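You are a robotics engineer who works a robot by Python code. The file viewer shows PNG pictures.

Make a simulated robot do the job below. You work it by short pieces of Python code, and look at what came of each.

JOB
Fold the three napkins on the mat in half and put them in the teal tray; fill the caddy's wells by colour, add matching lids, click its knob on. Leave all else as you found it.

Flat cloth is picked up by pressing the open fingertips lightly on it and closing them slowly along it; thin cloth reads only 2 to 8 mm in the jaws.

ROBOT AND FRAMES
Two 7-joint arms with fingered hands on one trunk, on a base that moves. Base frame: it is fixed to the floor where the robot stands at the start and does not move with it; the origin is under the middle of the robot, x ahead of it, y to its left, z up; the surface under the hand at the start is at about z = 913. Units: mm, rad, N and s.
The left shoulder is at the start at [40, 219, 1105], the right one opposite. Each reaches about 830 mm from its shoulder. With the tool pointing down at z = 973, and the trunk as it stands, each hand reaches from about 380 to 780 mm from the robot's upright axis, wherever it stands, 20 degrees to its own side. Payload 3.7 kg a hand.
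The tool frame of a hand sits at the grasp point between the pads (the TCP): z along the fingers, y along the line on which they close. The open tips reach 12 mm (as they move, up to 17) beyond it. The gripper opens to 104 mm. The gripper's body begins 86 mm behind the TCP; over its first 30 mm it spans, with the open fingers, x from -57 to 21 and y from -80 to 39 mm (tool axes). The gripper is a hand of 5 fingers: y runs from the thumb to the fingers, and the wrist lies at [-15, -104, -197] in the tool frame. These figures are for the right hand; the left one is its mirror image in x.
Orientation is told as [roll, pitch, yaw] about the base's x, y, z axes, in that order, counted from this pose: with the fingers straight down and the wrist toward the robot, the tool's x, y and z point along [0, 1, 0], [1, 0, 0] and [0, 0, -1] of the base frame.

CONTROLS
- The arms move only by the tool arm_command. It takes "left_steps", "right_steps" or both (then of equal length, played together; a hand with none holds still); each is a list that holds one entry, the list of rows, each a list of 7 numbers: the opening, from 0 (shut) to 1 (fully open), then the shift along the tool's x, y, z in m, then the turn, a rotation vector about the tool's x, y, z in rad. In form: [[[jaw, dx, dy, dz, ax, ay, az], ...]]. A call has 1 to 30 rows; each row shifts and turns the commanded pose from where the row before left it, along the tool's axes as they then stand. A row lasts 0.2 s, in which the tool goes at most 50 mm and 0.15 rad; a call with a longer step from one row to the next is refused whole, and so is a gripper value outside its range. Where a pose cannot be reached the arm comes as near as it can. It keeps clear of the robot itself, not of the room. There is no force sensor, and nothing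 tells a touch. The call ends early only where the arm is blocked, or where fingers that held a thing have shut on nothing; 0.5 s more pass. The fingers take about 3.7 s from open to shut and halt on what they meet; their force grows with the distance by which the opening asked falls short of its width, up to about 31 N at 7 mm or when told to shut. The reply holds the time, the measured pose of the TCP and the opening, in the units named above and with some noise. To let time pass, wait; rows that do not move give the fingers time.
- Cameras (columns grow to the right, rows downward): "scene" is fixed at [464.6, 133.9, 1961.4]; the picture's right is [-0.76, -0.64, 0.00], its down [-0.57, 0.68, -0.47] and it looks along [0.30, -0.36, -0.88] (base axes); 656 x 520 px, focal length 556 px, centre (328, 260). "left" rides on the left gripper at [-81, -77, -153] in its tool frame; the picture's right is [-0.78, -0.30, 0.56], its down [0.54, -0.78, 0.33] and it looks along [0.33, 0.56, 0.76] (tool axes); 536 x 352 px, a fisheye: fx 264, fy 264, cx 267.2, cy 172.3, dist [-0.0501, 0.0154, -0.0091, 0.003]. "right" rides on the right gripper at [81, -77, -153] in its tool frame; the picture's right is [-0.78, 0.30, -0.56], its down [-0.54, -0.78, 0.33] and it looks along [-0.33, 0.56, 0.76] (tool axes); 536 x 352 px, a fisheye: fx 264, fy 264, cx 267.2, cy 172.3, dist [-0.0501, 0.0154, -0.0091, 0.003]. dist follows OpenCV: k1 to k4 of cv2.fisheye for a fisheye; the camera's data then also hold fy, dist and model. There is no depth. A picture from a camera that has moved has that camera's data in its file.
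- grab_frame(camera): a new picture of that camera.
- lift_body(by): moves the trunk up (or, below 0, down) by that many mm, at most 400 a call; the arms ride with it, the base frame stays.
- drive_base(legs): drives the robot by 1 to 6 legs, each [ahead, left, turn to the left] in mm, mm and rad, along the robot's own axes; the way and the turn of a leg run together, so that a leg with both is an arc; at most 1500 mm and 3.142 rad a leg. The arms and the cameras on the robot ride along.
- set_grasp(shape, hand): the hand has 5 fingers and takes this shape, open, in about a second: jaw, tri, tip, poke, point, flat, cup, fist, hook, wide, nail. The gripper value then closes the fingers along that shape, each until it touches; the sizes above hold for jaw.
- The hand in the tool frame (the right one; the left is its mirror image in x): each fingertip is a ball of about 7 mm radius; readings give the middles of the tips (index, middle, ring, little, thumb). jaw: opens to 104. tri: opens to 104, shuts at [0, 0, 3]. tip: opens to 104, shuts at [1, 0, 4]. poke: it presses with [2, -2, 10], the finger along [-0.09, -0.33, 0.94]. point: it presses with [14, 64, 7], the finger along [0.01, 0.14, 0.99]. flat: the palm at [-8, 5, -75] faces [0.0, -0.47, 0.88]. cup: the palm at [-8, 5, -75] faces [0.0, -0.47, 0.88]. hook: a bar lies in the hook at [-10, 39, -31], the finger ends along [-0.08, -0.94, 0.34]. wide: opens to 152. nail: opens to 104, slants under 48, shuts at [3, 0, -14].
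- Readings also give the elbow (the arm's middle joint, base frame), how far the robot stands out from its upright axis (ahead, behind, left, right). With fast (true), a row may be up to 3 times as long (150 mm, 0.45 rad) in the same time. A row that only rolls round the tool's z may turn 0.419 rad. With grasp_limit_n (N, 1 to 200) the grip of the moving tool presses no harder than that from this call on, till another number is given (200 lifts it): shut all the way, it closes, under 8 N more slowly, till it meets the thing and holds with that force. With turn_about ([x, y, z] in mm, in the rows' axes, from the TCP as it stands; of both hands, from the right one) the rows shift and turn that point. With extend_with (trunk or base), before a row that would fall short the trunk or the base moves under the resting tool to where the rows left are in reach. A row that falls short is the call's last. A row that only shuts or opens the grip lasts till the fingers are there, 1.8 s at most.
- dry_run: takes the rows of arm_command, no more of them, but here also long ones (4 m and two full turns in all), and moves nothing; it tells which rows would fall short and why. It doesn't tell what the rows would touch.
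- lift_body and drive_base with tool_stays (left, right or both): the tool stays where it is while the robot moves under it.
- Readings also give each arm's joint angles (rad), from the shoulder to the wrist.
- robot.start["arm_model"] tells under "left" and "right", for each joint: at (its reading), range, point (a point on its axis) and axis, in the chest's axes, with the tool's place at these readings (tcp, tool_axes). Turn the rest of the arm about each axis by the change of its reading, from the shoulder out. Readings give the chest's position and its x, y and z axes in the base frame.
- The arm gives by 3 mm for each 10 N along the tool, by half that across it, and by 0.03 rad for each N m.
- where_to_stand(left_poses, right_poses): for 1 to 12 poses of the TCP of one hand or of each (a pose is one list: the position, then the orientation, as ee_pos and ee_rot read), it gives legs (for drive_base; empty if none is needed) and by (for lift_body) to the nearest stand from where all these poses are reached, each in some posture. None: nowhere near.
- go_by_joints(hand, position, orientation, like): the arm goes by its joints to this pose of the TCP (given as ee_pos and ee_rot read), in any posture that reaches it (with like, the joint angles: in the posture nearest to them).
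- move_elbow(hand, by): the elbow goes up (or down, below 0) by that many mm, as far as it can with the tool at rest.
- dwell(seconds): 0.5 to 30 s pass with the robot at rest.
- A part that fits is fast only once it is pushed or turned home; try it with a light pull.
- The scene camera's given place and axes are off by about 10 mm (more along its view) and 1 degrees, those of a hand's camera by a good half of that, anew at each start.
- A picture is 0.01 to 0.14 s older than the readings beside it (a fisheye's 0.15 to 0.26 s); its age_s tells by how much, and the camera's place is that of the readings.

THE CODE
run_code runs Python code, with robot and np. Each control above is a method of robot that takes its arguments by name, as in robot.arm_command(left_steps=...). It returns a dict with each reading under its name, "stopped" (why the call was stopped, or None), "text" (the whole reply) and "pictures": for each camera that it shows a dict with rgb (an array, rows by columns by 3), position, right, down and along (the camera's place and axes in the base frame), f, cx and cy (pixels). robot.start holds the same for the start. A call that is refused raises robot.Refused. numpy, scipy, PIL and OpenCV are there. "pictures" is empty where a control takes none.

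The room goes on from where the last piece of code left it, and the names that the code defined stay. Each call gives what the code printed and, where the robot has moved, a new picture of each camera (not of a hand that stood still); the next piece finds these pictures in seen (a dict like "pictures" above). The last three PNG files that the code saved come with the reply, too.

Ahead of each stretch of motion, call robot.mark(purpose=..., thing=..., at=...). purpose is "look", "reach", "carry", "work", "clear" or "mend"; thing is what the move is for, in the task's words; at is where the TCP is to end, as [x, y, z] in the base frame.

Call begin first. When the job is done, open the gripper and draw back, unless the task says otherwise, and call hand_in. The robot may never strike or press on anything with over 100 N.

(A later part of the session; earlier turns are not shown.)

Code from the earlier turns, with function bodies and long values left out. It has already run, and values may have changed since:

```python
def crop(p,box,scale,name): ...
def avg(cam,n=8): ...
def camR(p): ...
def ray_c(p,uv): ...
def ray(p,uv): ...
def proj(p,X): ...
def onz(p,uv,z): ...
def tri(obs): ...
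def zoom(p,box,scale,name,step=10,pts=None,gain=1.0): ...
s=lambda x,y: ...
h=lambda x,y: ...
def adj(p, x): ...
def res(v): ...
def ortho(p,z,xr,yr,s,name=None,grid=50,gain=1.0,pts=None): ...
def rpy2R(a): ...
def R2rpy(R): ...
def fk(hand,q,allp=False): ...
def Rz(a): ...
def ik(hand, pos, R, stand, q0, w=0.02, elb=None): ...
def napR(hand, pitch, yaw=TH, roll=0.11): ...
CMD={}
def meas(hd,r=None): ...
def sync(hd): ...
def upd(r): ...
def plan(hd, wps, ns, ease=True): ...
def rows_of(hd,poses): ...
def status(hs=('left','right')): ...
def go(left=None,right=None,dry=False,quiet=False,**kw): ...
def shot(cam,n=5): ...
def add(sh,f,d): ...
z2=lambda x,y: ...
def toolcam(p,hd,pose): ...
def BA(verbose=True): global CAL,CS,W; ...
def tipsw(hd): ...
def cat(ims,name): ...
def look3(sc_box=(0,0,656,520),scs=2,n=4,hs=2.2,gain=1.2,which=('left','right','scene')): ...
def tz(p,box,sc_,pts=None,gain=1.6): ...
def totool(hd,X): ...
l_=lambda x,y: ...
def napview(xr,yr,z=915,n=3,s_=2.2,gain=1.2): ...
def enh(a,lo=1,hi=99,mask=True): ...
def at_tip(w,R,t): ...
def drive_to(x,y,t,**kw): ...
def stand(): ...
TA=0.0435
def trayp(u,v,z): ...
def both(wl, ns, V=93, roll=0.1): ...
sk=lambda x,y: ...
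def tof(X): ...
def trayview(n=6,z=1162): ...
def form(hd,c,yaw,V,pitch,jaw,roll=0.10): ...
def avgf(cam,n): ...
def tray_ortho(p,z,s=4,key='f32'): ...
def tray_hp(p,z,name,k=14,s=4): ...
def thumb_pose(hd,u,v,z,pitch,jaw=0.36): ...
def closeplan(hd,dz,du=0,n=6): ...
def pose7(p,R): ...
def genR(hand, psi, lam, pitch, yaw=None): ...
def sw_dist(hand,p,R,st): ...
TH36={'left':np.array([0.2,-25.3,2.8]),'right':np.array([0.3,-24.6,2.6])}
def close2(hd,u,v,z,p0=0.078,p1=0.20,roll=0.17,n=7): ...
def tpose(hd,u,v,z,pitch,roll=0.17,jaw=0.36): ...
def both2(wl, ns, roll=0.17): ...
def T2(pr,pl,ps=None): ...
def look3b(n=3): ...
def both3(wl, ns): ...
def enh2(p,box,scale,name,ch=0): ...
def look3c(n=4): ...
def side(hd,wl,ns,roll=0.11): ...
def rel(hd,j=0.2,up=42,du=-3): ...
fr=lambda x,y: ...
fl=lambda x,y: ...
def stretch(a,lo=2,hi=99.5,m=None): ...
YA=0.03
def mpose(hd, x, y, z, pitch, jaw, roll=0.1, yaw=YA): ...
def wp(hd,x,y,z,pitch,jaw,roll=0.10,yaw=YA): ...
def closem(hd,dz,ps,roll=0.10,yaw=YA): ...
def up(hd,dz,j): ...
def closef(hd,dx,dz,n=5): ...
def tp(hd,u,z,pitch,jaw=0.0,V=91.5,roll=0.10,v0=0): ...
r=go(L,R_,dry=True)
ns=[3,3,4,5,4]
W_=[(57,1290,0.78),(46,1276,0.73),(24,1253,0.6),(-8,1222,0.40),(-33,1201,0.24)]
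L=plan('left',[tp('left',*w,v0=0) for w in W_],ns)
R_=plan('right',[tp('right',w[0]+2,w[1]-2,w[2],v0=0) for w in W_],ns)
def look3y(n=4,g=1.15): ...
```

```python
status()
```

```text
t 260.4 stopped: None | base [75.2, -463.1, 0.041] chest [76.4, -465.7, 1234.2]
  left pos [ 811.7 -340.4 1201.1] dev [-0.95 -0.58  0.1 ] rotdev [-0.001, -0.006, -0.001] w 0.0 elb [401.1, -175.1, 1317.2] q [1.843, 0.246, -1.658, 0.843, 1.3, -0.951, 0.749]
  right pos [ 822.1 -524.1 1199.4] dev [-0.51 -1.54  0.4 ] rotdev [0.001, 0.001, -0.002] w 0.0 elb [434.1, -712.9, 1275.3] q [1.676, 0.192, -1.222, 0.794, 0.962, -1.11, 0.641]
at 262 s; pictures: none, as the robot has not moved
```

```python
Q=look3y()
for hd in ('left','right'):
    print(hd, tof(meas(hd)[0]), [np.round(tof(t),0) for t in tipsw(hd)])
```

```text
left [ -33.98   90.96 1201.1 ] [array([ -32.,   83., 1197.]), array([ -33.,  102., 1196.]), array([ -34.,  117., 1198.]), array([ -34.,  135., 1209.]), array([ -45.,   90., 1196.])]
right [ -31.57  -93.01 1199.4 ] [array([ -33.,  -83., 1197.]), array([ -28., -103., 1194.]), array([ -32., -120., 1197.]), array([ -31., -138., 1207.]), array([ -40.,  -93., 1195.])]
at 266 s; pictures: a.png, b.png, c.png
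```

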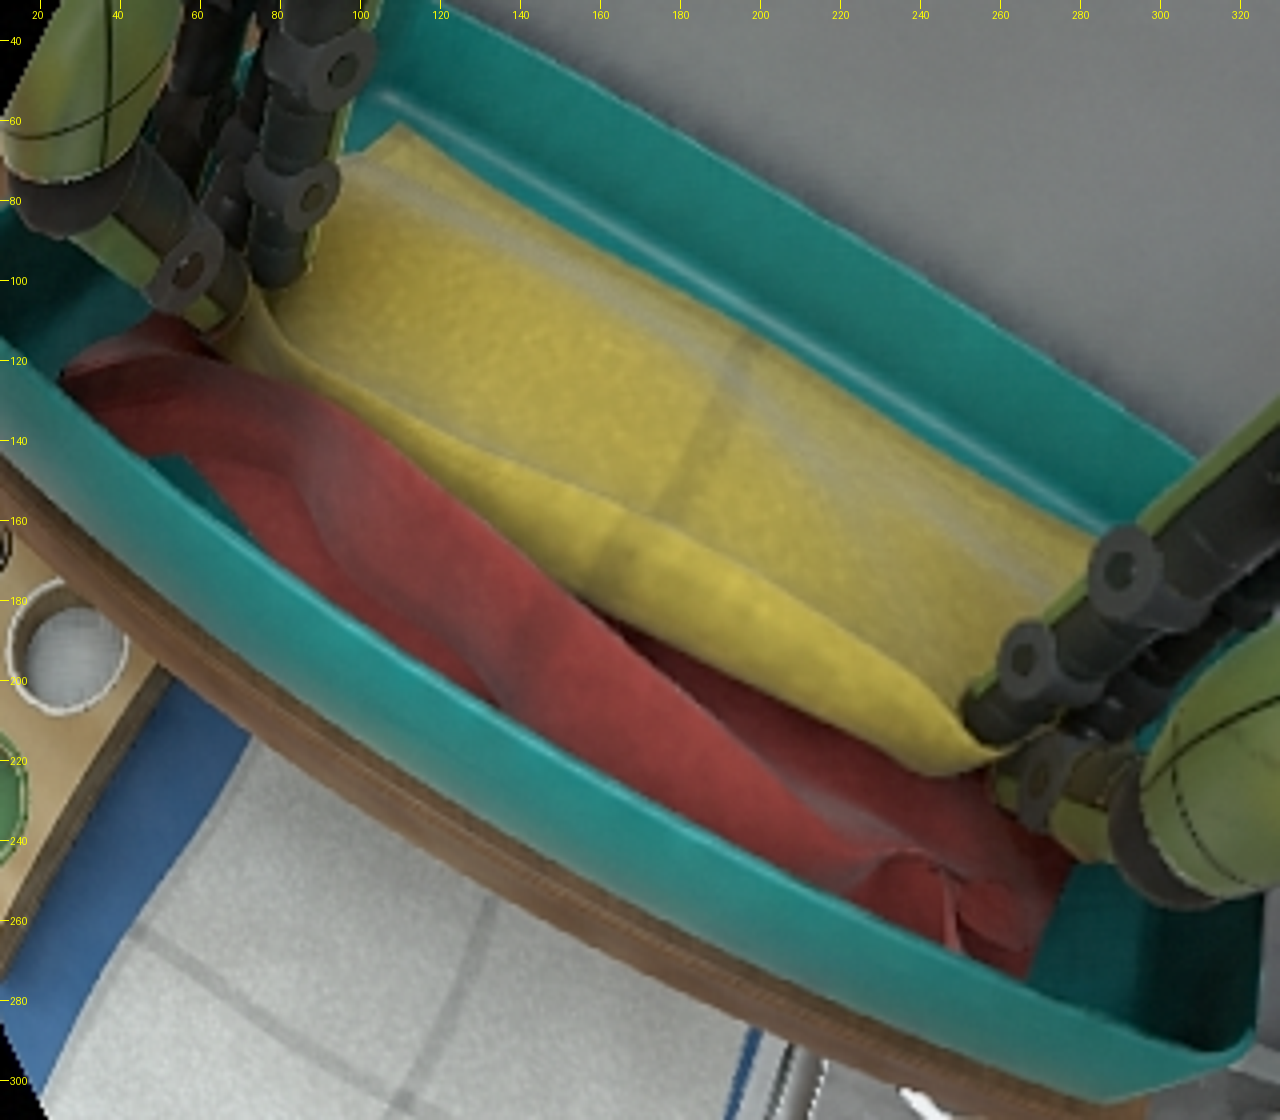

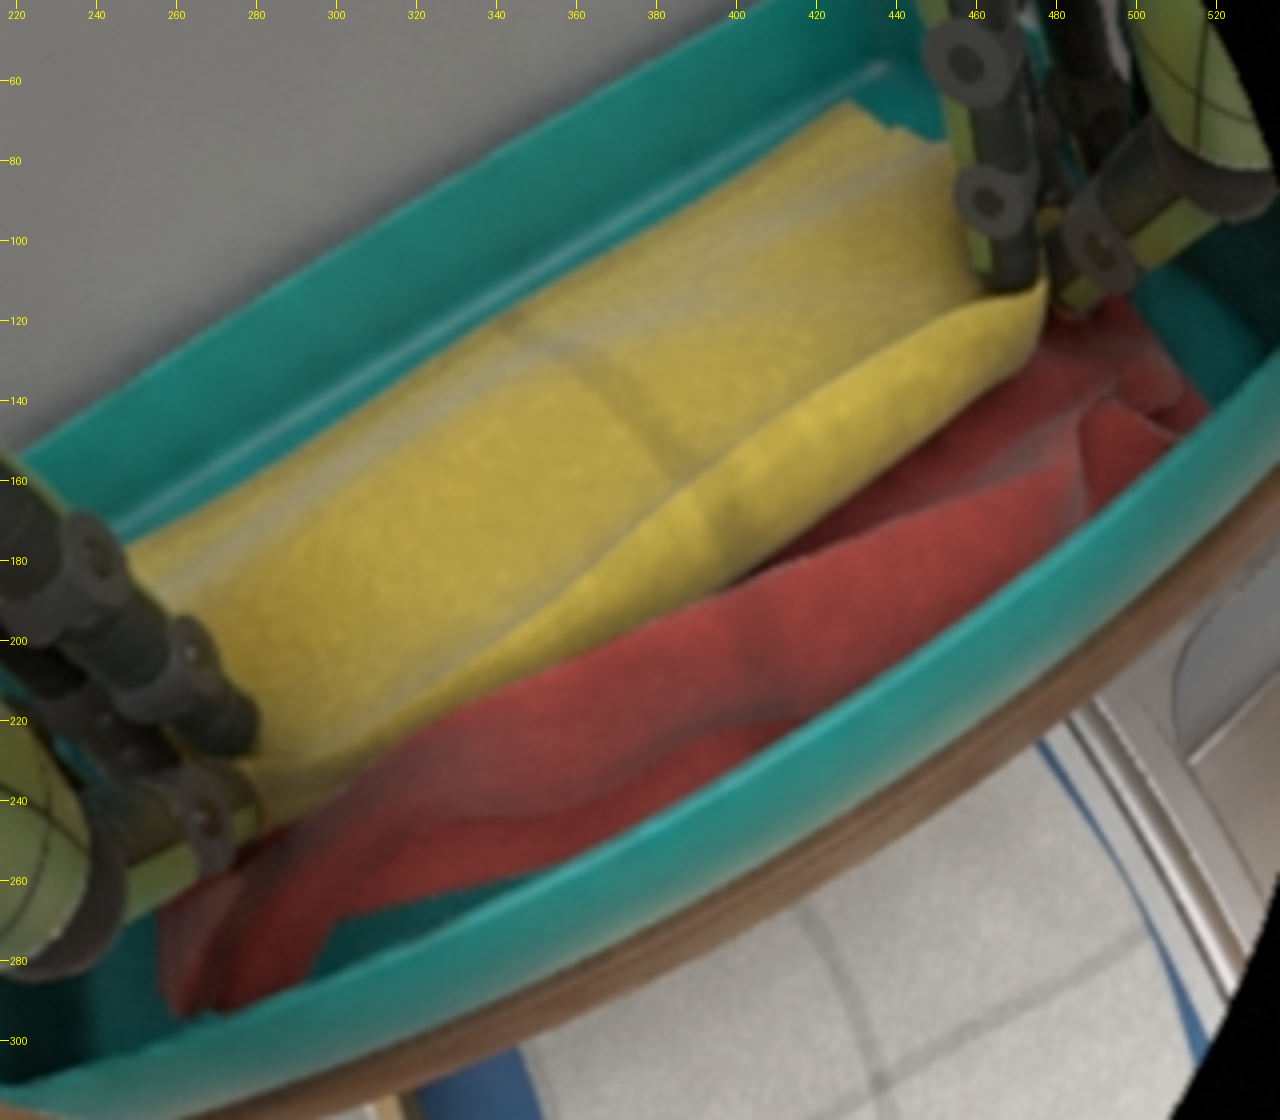

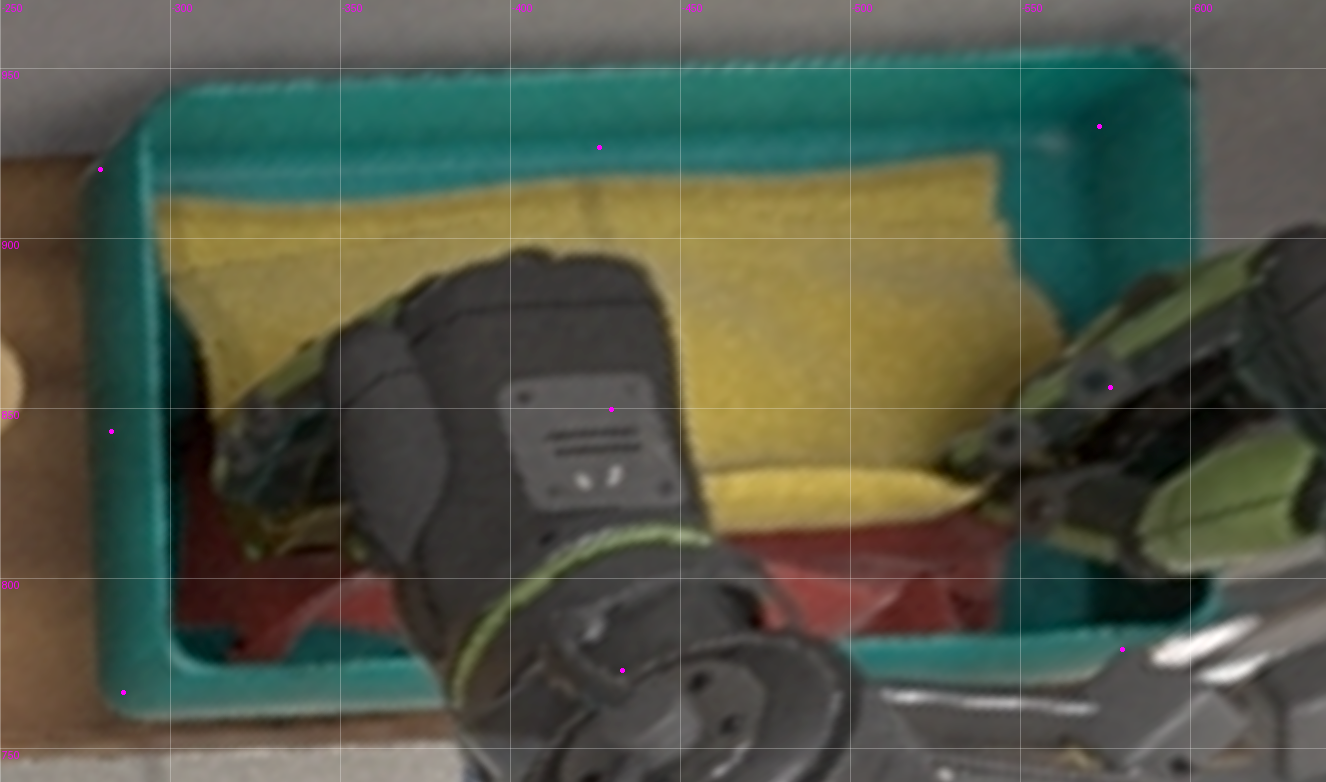

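```python
robot.mark(purpose='carry',thing='yellow napkin',at=[float(x) for x in trayp(-50,0,1200)])
L=plan('left',[tp('left',-50,1200,0.22,V=93.5)],[4]); Rr=plan('right',[tp('right',-50,1200,0.22,V=93.5)],[4])
go(L,Rr)
Q=look3y()
for hd in ('left','right'):
    print(hd, tof(meas(hd)[0]), [np.round(tof(t),0) for t in tipsw(hd)])
```

```text
t 267.5 stopped: None | base [75.2, -463.1, 0.041] chest [76.3, -465.6, 1233.4]
  left pos [ 794.2 -338.8 1200.1] dev [-1.38 -0.24  0.1 ] rotdev [0.002, -0.002, -0.001] w 0.0 elb [395.0, -160.1, 1324.8] q [1.876, 0.295, -1.7, 0.949, 1.321, -0.977, 0.805]
  right pos [ 802.8 -526.7 1199.3] dev [-0.91 -1.31 -0.7 ] rotdev [-0.002, -0.0, -0.002] w 0.0 elb [432.0, -730.9, 1271.1] q [1.667, 0.25, -1.22, 0.929, 0.956, -1.176, 0.698]
left [ -51.39   93.32 1200.1 ] [array([ -50.,   86., 1196.]), array([ -51.,  104., 1195.]), array([ -52.,  120., 1197.]), array([ -51.,  138., 1209.]), array([ -63.,   92., 1195.])]
right [ -50.97  -94.77 1199.3 ] [array([ -53.,  -85., 1197.]), array([ -48., -105., 1193.]), array([ -52., -122., 1197.]), array([ -50., -139., 1207.]), array([ -59.,  -95., 1195.])]
at 269 s; pictures: scene, right, left, a.png, b.png, c.png
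```

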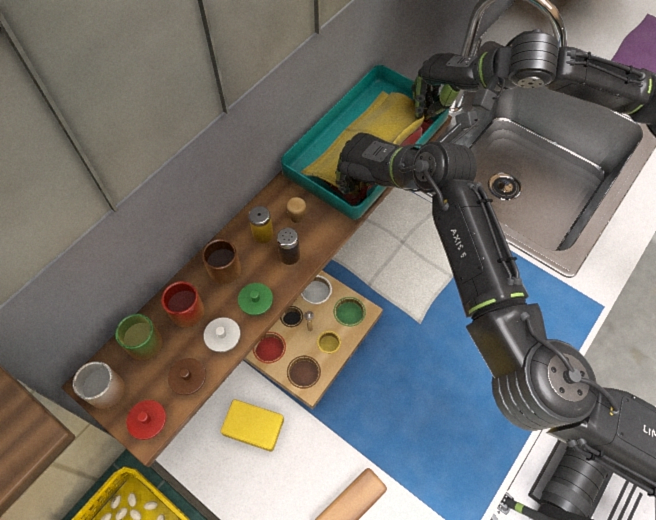

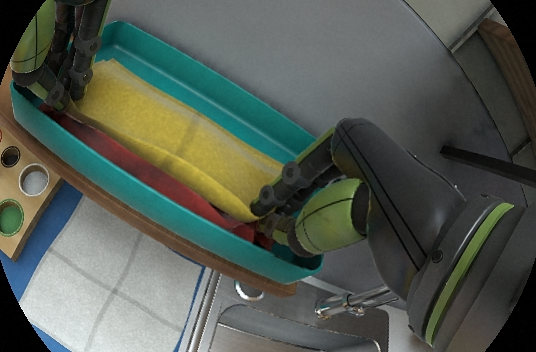

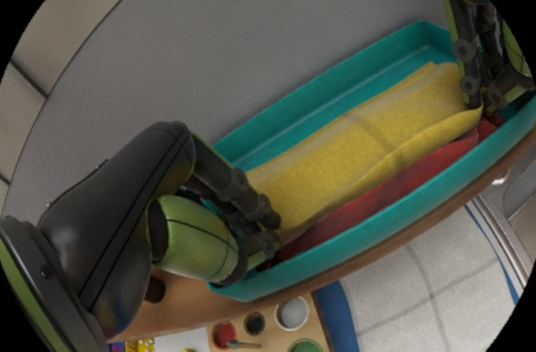

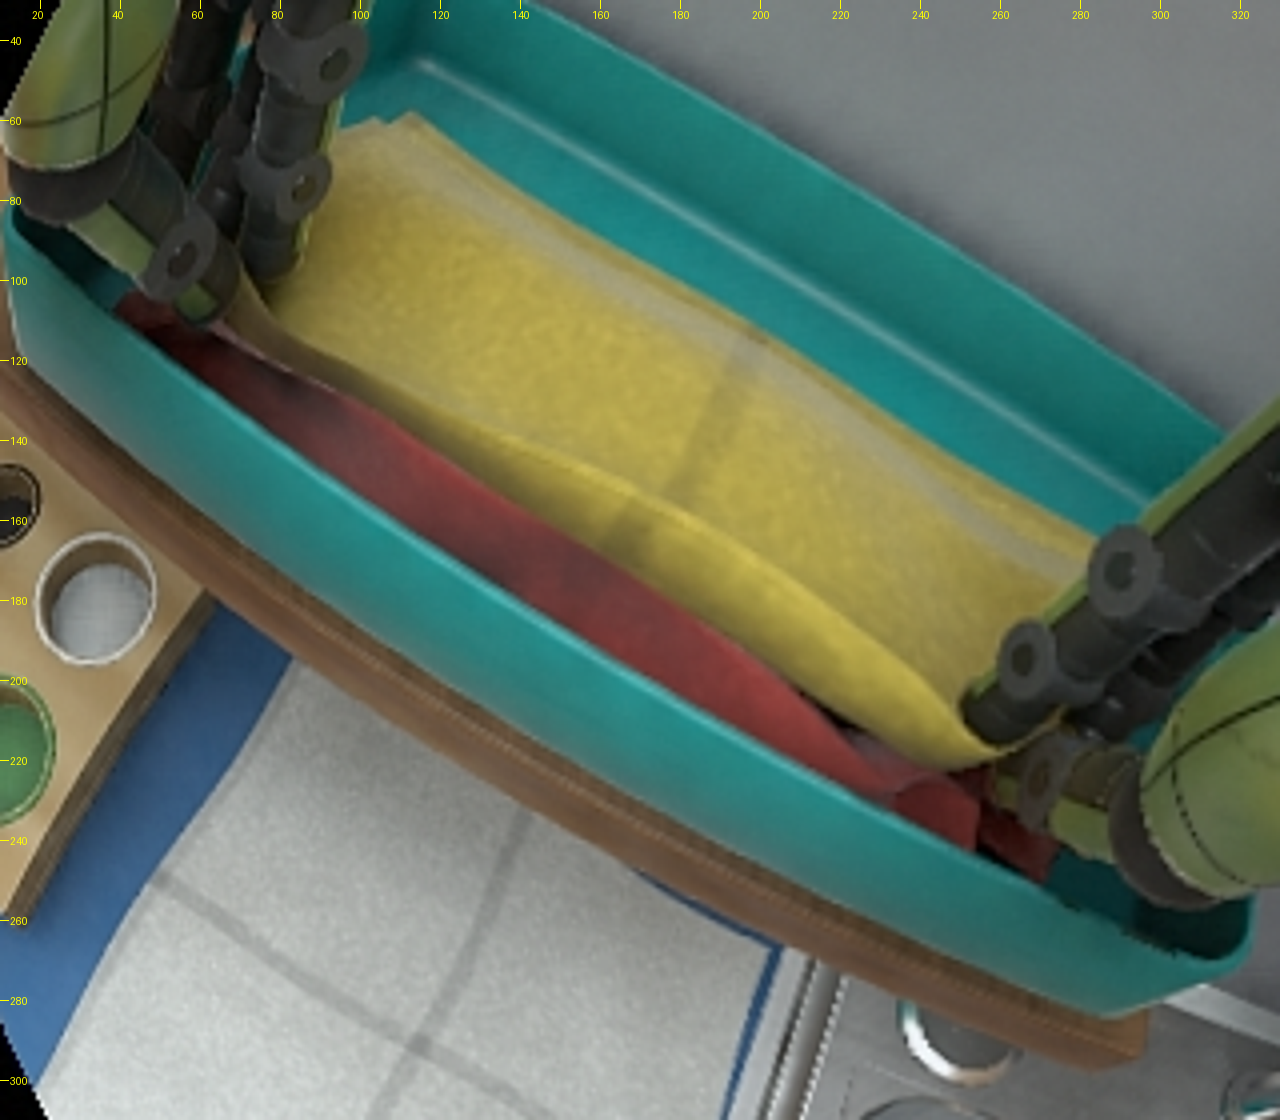

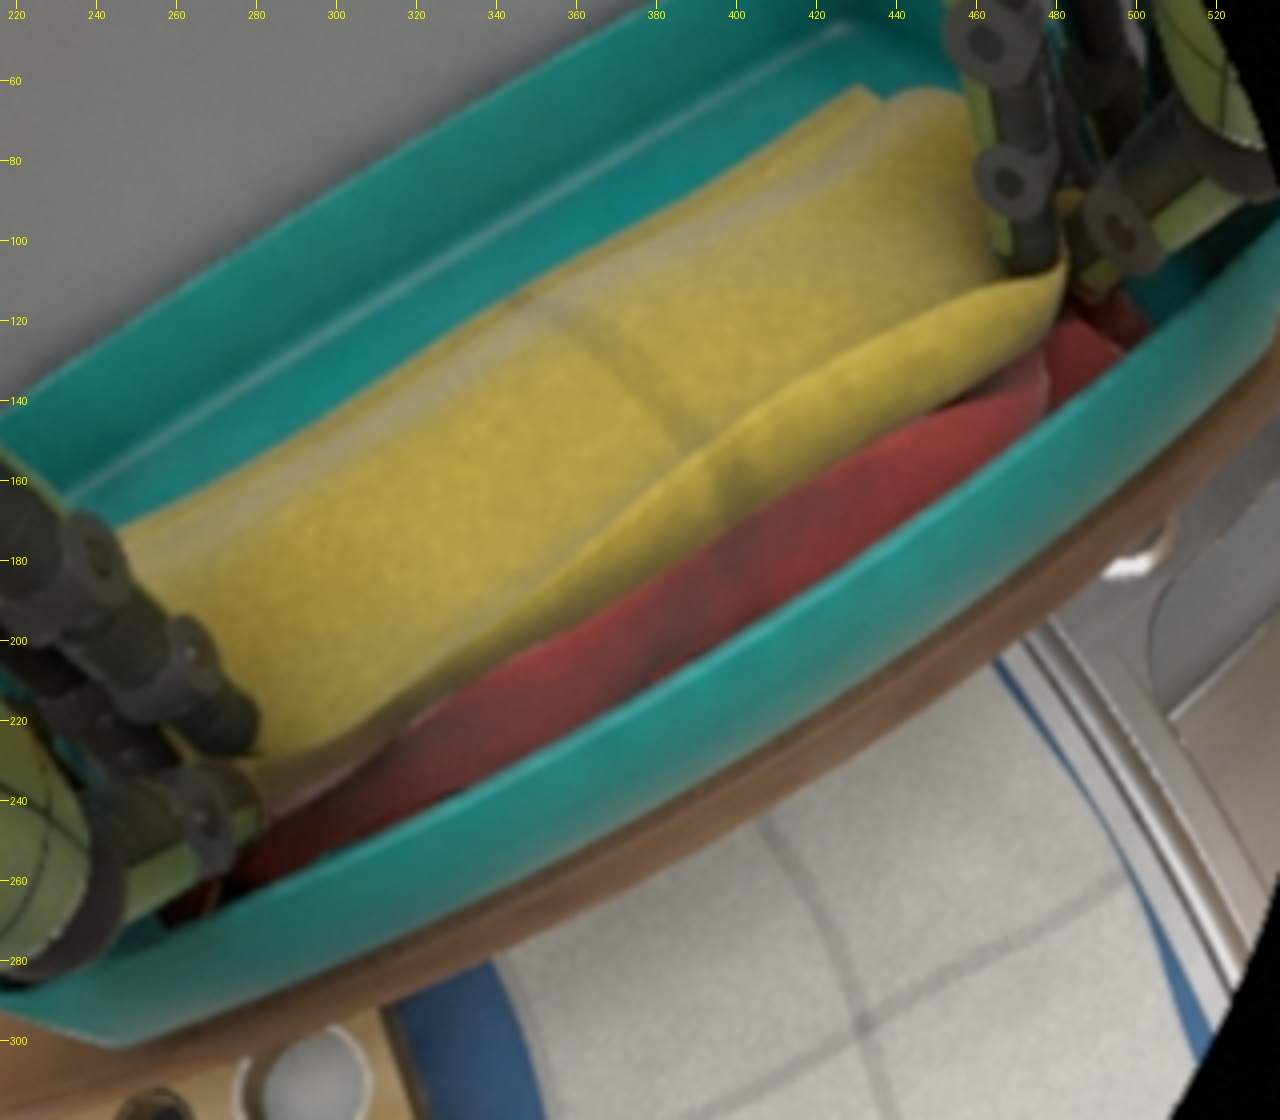

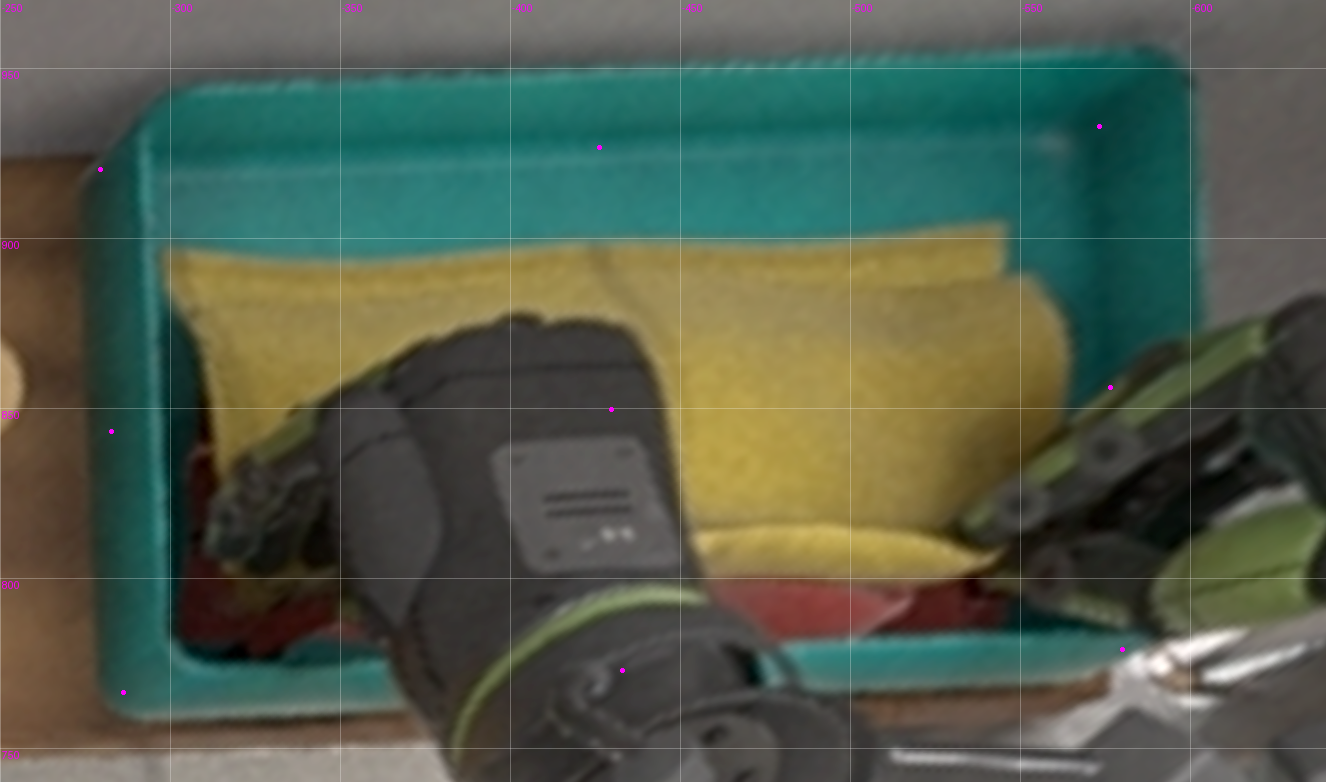

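```python
for a,b in [((168.5,154),(391,153.5)),((162,168),(399,167)),((197,116),(352,116)),((180,150),(388,150)),((199,111.5),(347.5,112))]:
    X=T2(a,b)
```

```text
at 269 s; pictures: none, as the robot has not moved
```

```python
for a,b in [((168.5,154),(391,153.5)),((162,168),(399,167)),((197,116),(352,116)),((180,150),(388,150)),((199,111.5),(347.5,112))]:
    X=T2(a,b); print(X, tof(X[0]) if isinstance(X,tuple) else tof(X))
```

```text
(array([ 804.91, -439.  , 1191.14]), [array([-0.9,  1.2]), array([-0.6, -1.5])]) [ -45.05   -7.24 1191.14]
(array([ 797.82, -440.03, 1182.26]), [array([-0.7,  0.9]), array([-0.4, -1.2])]) [ -52.18   -7.97 1182.26]
(array([ 883.92, -434.22, 1169.66]), [array([-1. ,  1.2]), array([-0.7, -1.5])]) [  34.1    -5.91 1169.66]
(array([ 822.64, -442.19, 1178.21]), [array([-3.2,  3.3]), array([-1.4, -4.8])]) [ -27.47  -11.2  1178.21]
(array([ 891.54, -432.82, 1170.04]), [array([-0.8,  1.1]), array([-0.6, -1.3])]) [  41.77   -4.84 1170.04]
at 269 s; pictures: none, as the robot has not moved
```

```python
robot.mark(purpose='clear',thing='yellow napkin',at=[float(x) for x in trayp(-56,0,1245)])
def rel2(hd):
    p,R,_=CMD[hd]; p1=p+np.array([0,0,3.]); rows=[(p1,R,0.17)]
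    rows+=[(p1,R,0.17)]*2
    old=CMD[hd]; CMD[hd]=(p1,R,0.17); rows+=plan(hd,[(p1+Rz(TA)@np.array([-6,0,42]),None,0.2)],[6]); CMD[hd]=old
    return rows
go(rel2('left'),rel2('right'))
Q=look3y()
```

```text
t 270.9 stopped: None | base [75.2, -463.1, 0.041] chest [76.4, -465.7, 1234.1]
  left pos [ 788.6 -339.6 1245.2] dev [-0.99 -0.78  0.2 ] rotdev [0.002, 0.0, -0.001] w 21.0 elb [391.0, -169.1, 1343.0] q [1.932, 0.269, -1.649, 0.887, 1.365, -1.054, 0.733]
  right pos [ 797.2 -526.  1245.3] dev [-0.52 -0.35  0.3 ] rotdev [-0.002, -0.0, -0.002] w 20.6 elb [429.0, -722.9, 1300.0] q [1.758, 0.223, -1.22, 0.866, 1.018, -1.223, 0.654]
at 271 s; pictures: scene, right, left, a.png, b.png, c.png
```

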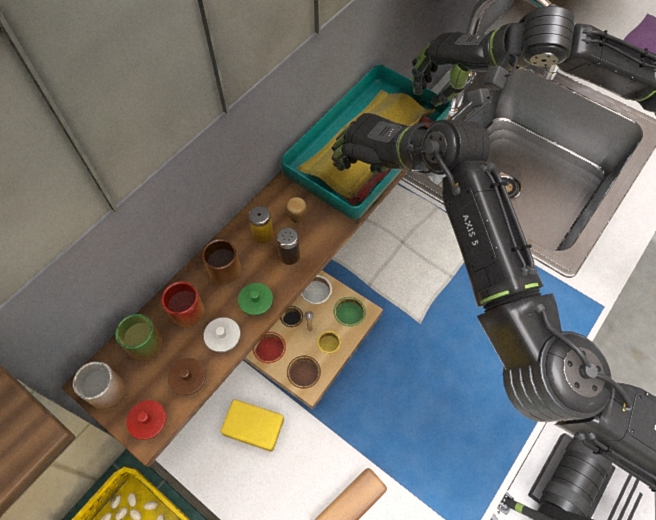

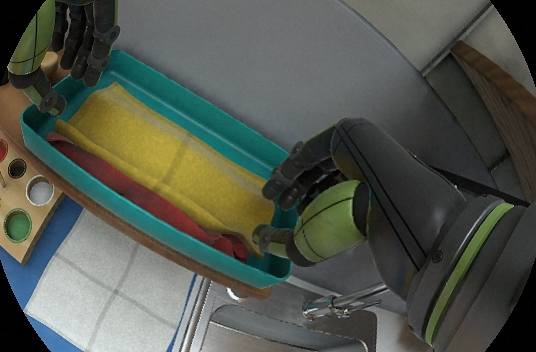

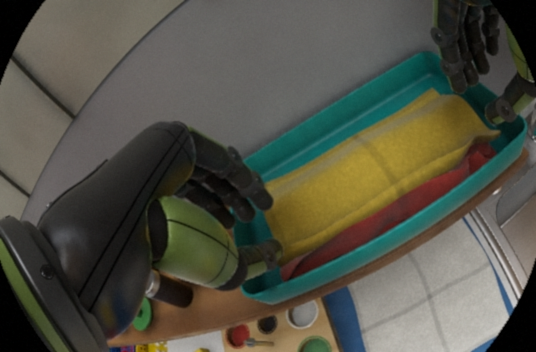

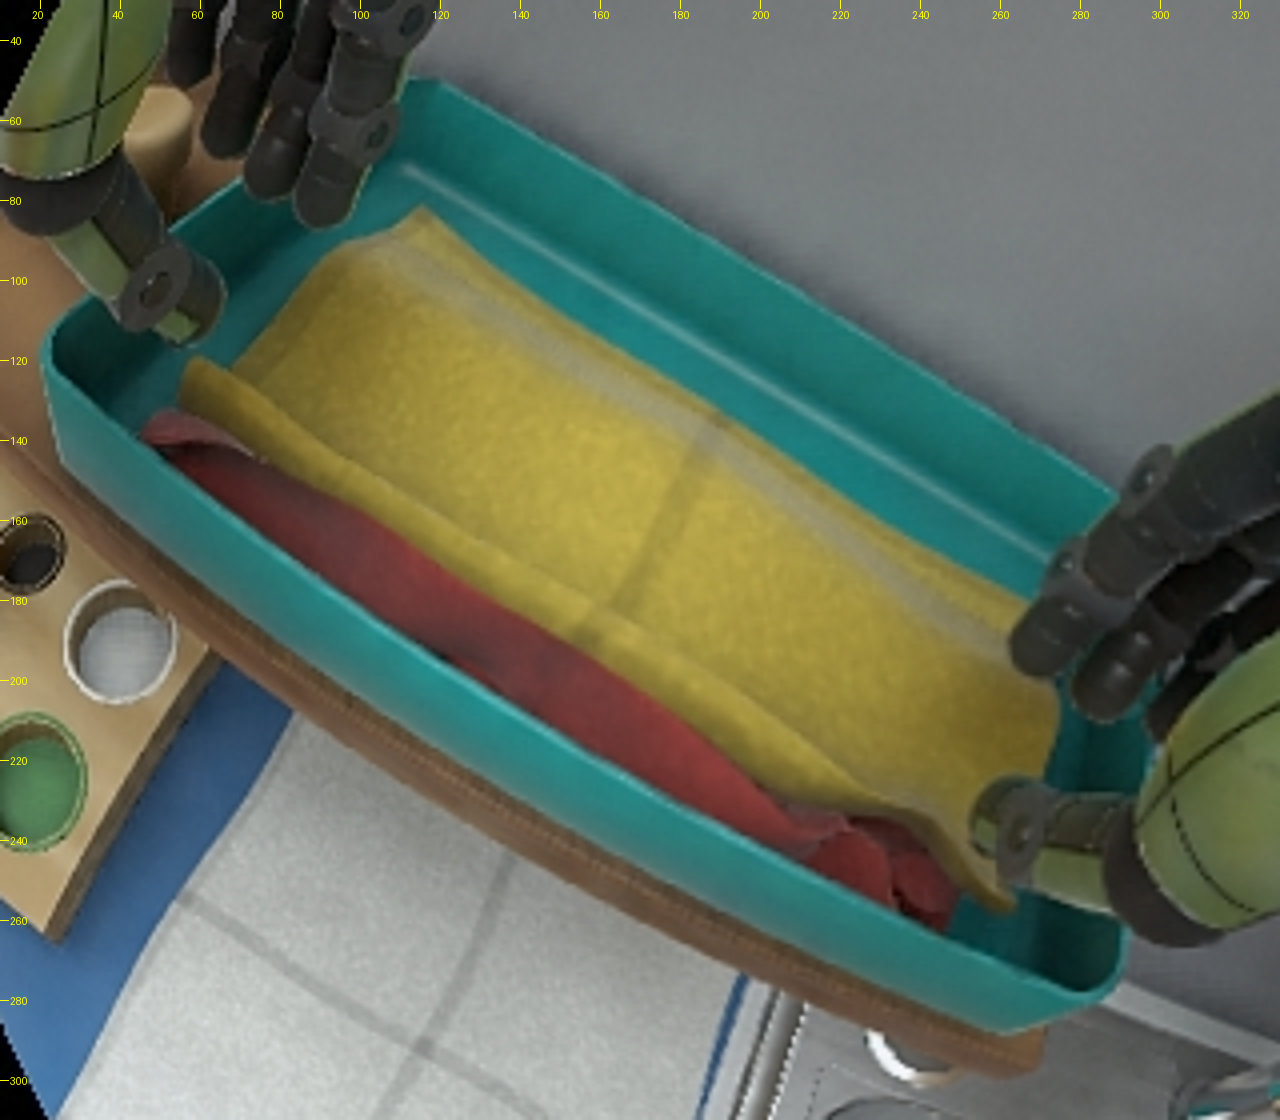

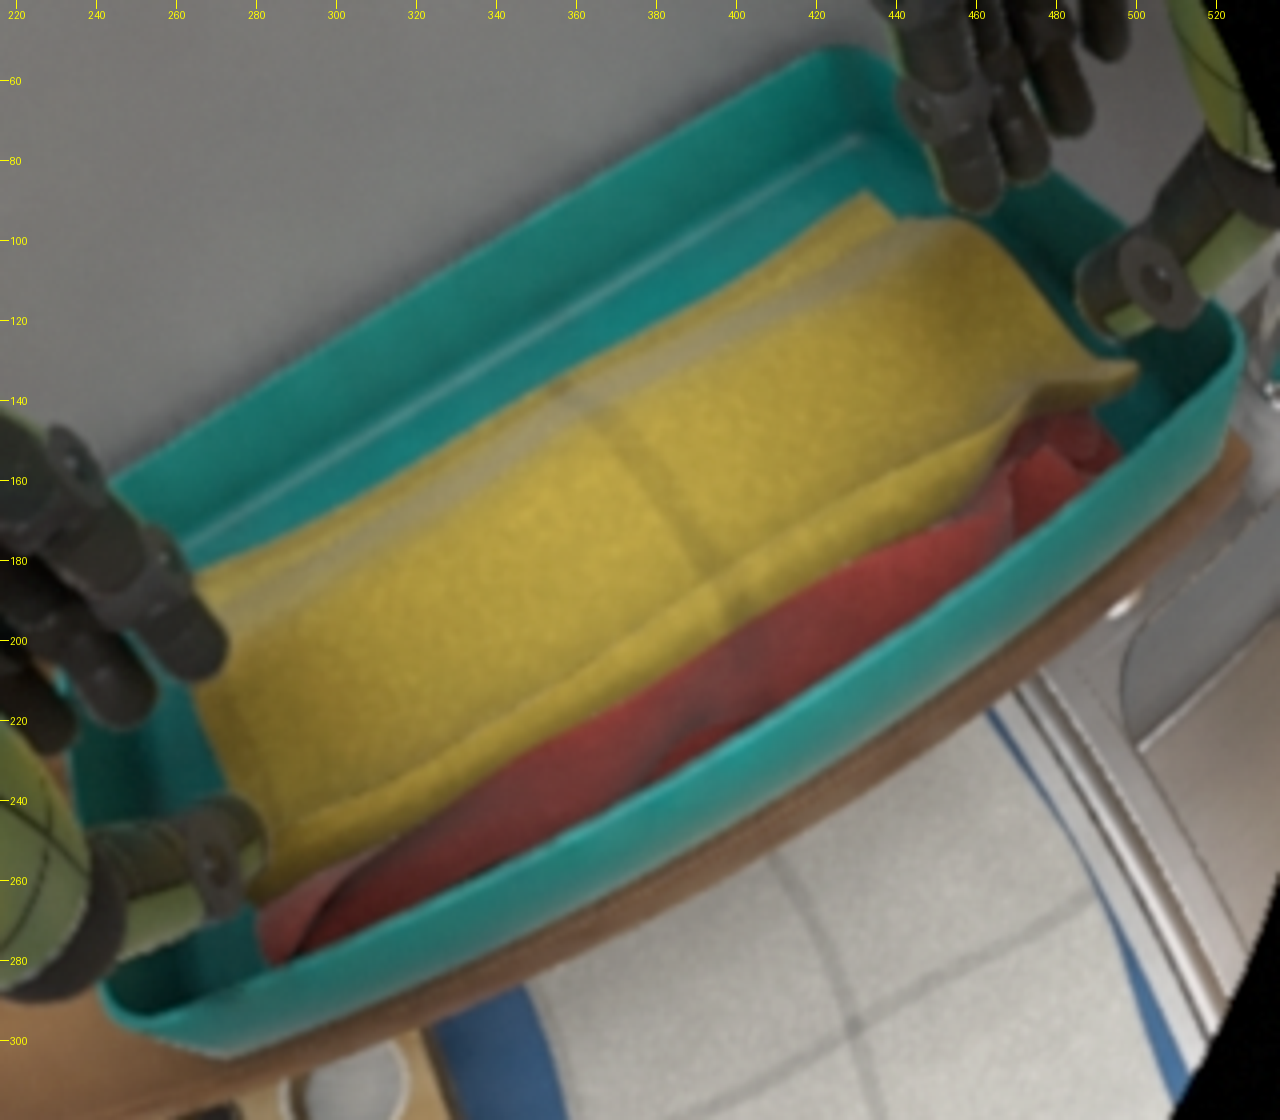

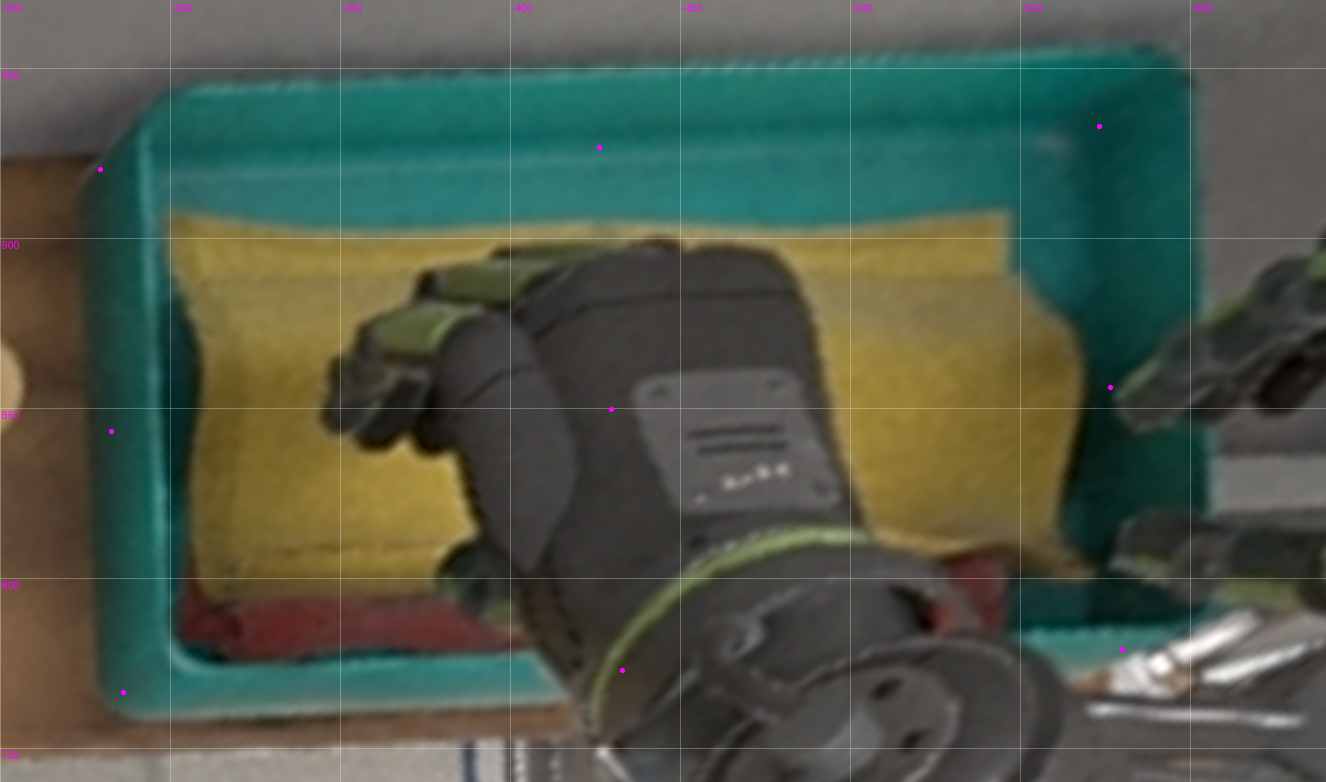

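```python
pts=[np.array([692,-347,0]),np.array([695,-530,0])]
cat([ortho(Q[c],915,(570,890),(-600,-270),2.0,'im',pts=pts,gain=1.1) for c in('left','right')],'a.png')
ortho(Q['scene'],915,(570,890),(-600,-270),3,'b.png',pts=pts)
print(TH36, YA)
```

```text
{'left': array([  0.2, -25.3,   2.8]), 'right': array([  0.3, -24.6,   2.6])} 0.03
at 271 s; pictures: a.png, b.png
```

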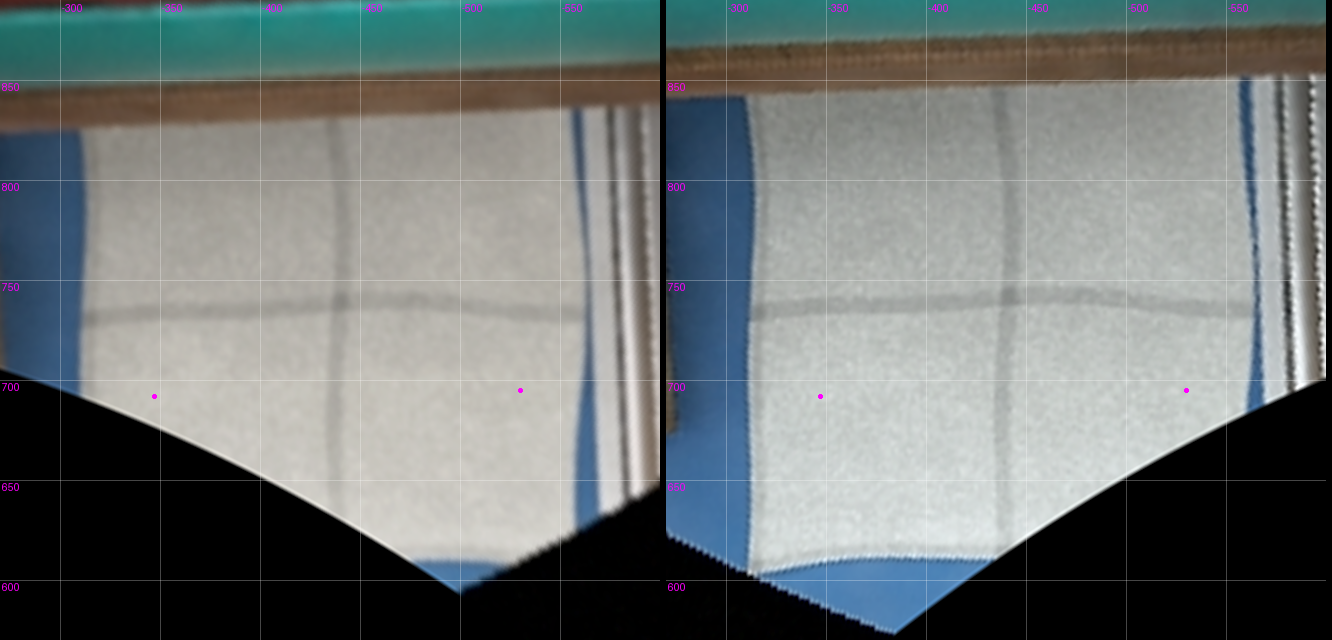

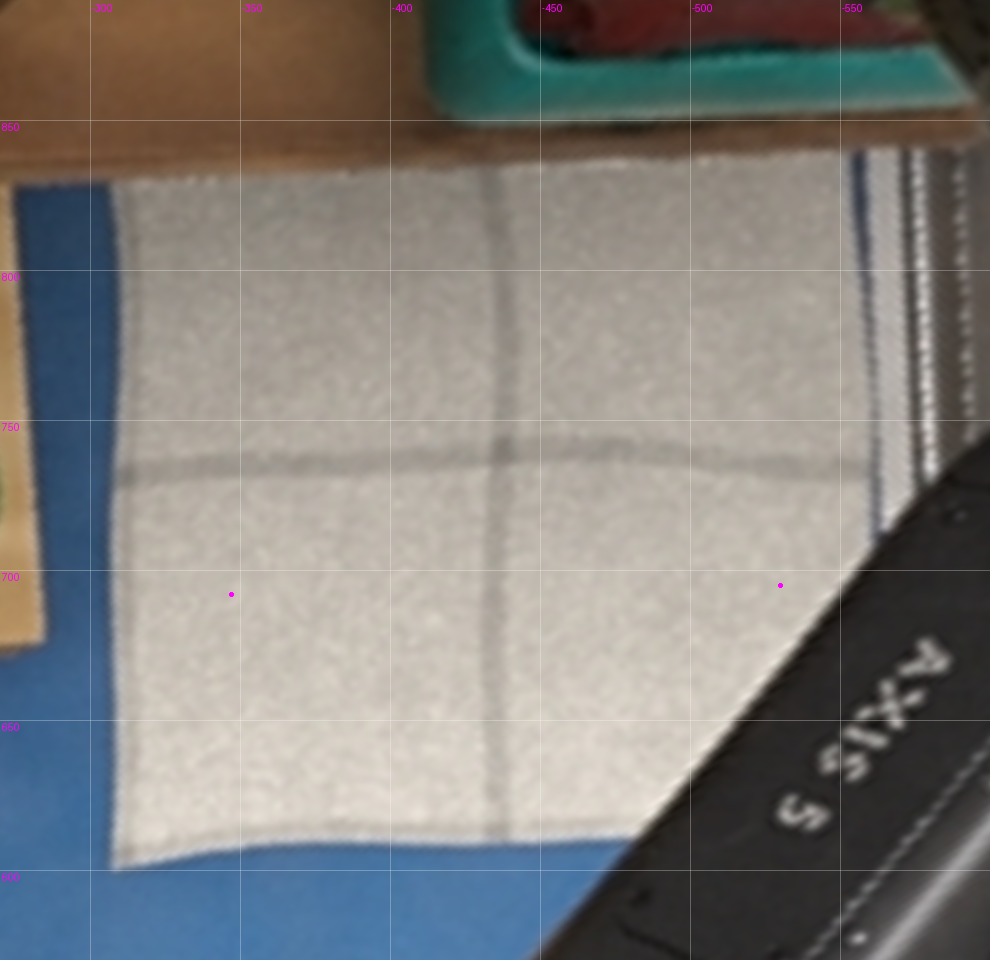

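```python
YW={'left':-346.0,'right':-529.0}; XT={'left':693.0,'right':694.5}
PL={}
for hd in ('left','right'):
    p0=CMD[hd][0]; y=YW[hd]
    fin=mpose(hd,XT[hd],y,924.0,0.22,0.5)
    PL[hd]=plan(hd,[wp(hd,712,(p0[1]+y)/2,1232,0.22,0.25),wp(hd,680,y,1140,0.22,0.35),wp(hd,700,y,1010,0.22,0.47),fin],[4,4,4,5])
    print(np.round([r[0] for r in PL[hd]]))
r=go(PL['left'],PL['right'],dry=True)
```

```text
[[ 780. -339. 1244.]
 [ 756. -340. 1241.]
 [ 730. -341. 1237.]
 [ 712. -342. 1232.]
 [ 701. -343. 1219.]
 [ 690. -345. 1197.]
 [ 683. -346. 1168.]
 [ 680. -346. 1140.]
 [ 682. -346. 1108.]
 [ 688. -346. 1072.]
 [ 694. -346. 1037.]
 [ 700. -346. 1010.]
 [ 706. -346.  989.]
 [ 712. -346.  968.]
 [ 718. -345.  951.]
 [ 722. -345.  938.]
 [ 724. -345.  934.]]
[[ 787. -526. 1244.]
 [ 761. -526. 1241.]
 [ 732. -527. 1237.]
 [ 712. -527. 1232.]
 [ 700. -528. 1219.]
 [ 690. -528. 1197.]
 [ 683. -529. 1168.]
 [ 680. -529. 1140.]
 [ 682. -529. 1108.]
 [ 687. -529. 1072.]
 [ 694. -529. 1037.]
 [ 700. -529. 1010.]
 [ 706. -529.  989.]
 [ 712. -529.  968.]
 [ 719. -529.  950.]
 [ 723. -529.  938.]
 [ 725. -529.  933.]]
left 17 rows, max step 36.8 0.005
right 17 rows, max step 36.8 0.005
every row is in reach
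left fingertips at the last pose, as now bent (base frame): [[742.0, -351.0, 934.0], [742.0, -334.0, 932.0], [742.0, -317.0, 935.0], [741.0, -302.0, 945.0], [707.0, -346.0, 927.0]]
right fingertips at the last pose, as now bent (base frame): [[742.0, -522.0, 934.0], [743.0, -539.0, 932.0], [744.0, -556.0, 935.0], [744.0, -572.0, 945.0], [708.0, -529.0, 927.0]]
at 271 s; pictures: scene
```

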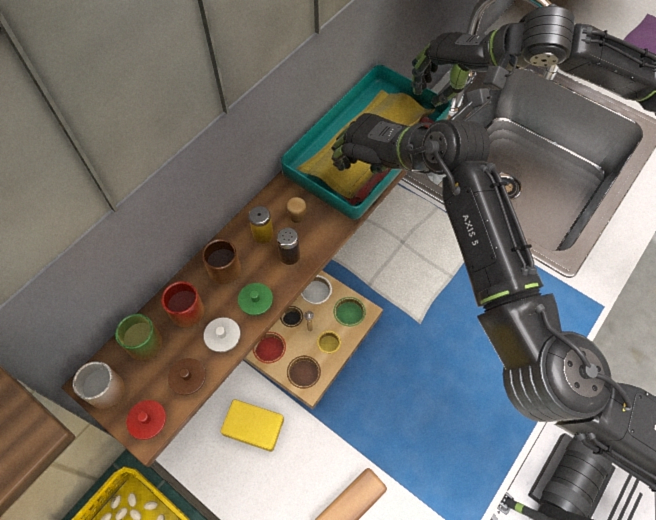

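```python
robot.mark(purpose='reach',thing='white napkin',at=[724,-437,933])
go(PL['left'],PL['right'])
for hd in ('left','right'): print(hd,np.round(tipsw(hd),1).tolist())
Q=napview((590,880),(-590,-280),gain=1.0)
```

```text
t 275.4 stopped: None | base [75.2, -463.1, 0.041] chest [75.7, -465.5, 1234.6]
  left pos [ 724.2 -345.8  934.1] dev [ 0.03 -0.82  0.25] rotdev [0.001, 0.0, 0.002] w 51.5 elb [390.0, -112.9, 1208.2] q [1.503, 0.449, -1.902, 1.384, 0.635, -0.78, 1.515]
  right pos [ 724.3 -529.6  933.1] dev [-0.76 -0.96 -0.35] rotdev [-0.001, -0.003, 0.003] w 51.8 elb [398.1, -799.9, 1135.0] q [1.213, 0.476, -1.449, 1.421, 0.49, -0.967, 1.255]
left [[756.1, -350.5, 937.9], [757.8, -334.7, 936.3], [756.5, -317.3, 938.9], [754.8, -300.7, 949.0], [691.7, -346.9, 923.9]]
right [[757.6, -522.4, 936.9], [757.7, -538.8, 936.5], [758.5, -556.7, 938.0], [758.3, -572.7, 948.5], [691.7, -530.4, 922.2]]
at 275 s; pictures: scene, right, left, a.png, b.png
```

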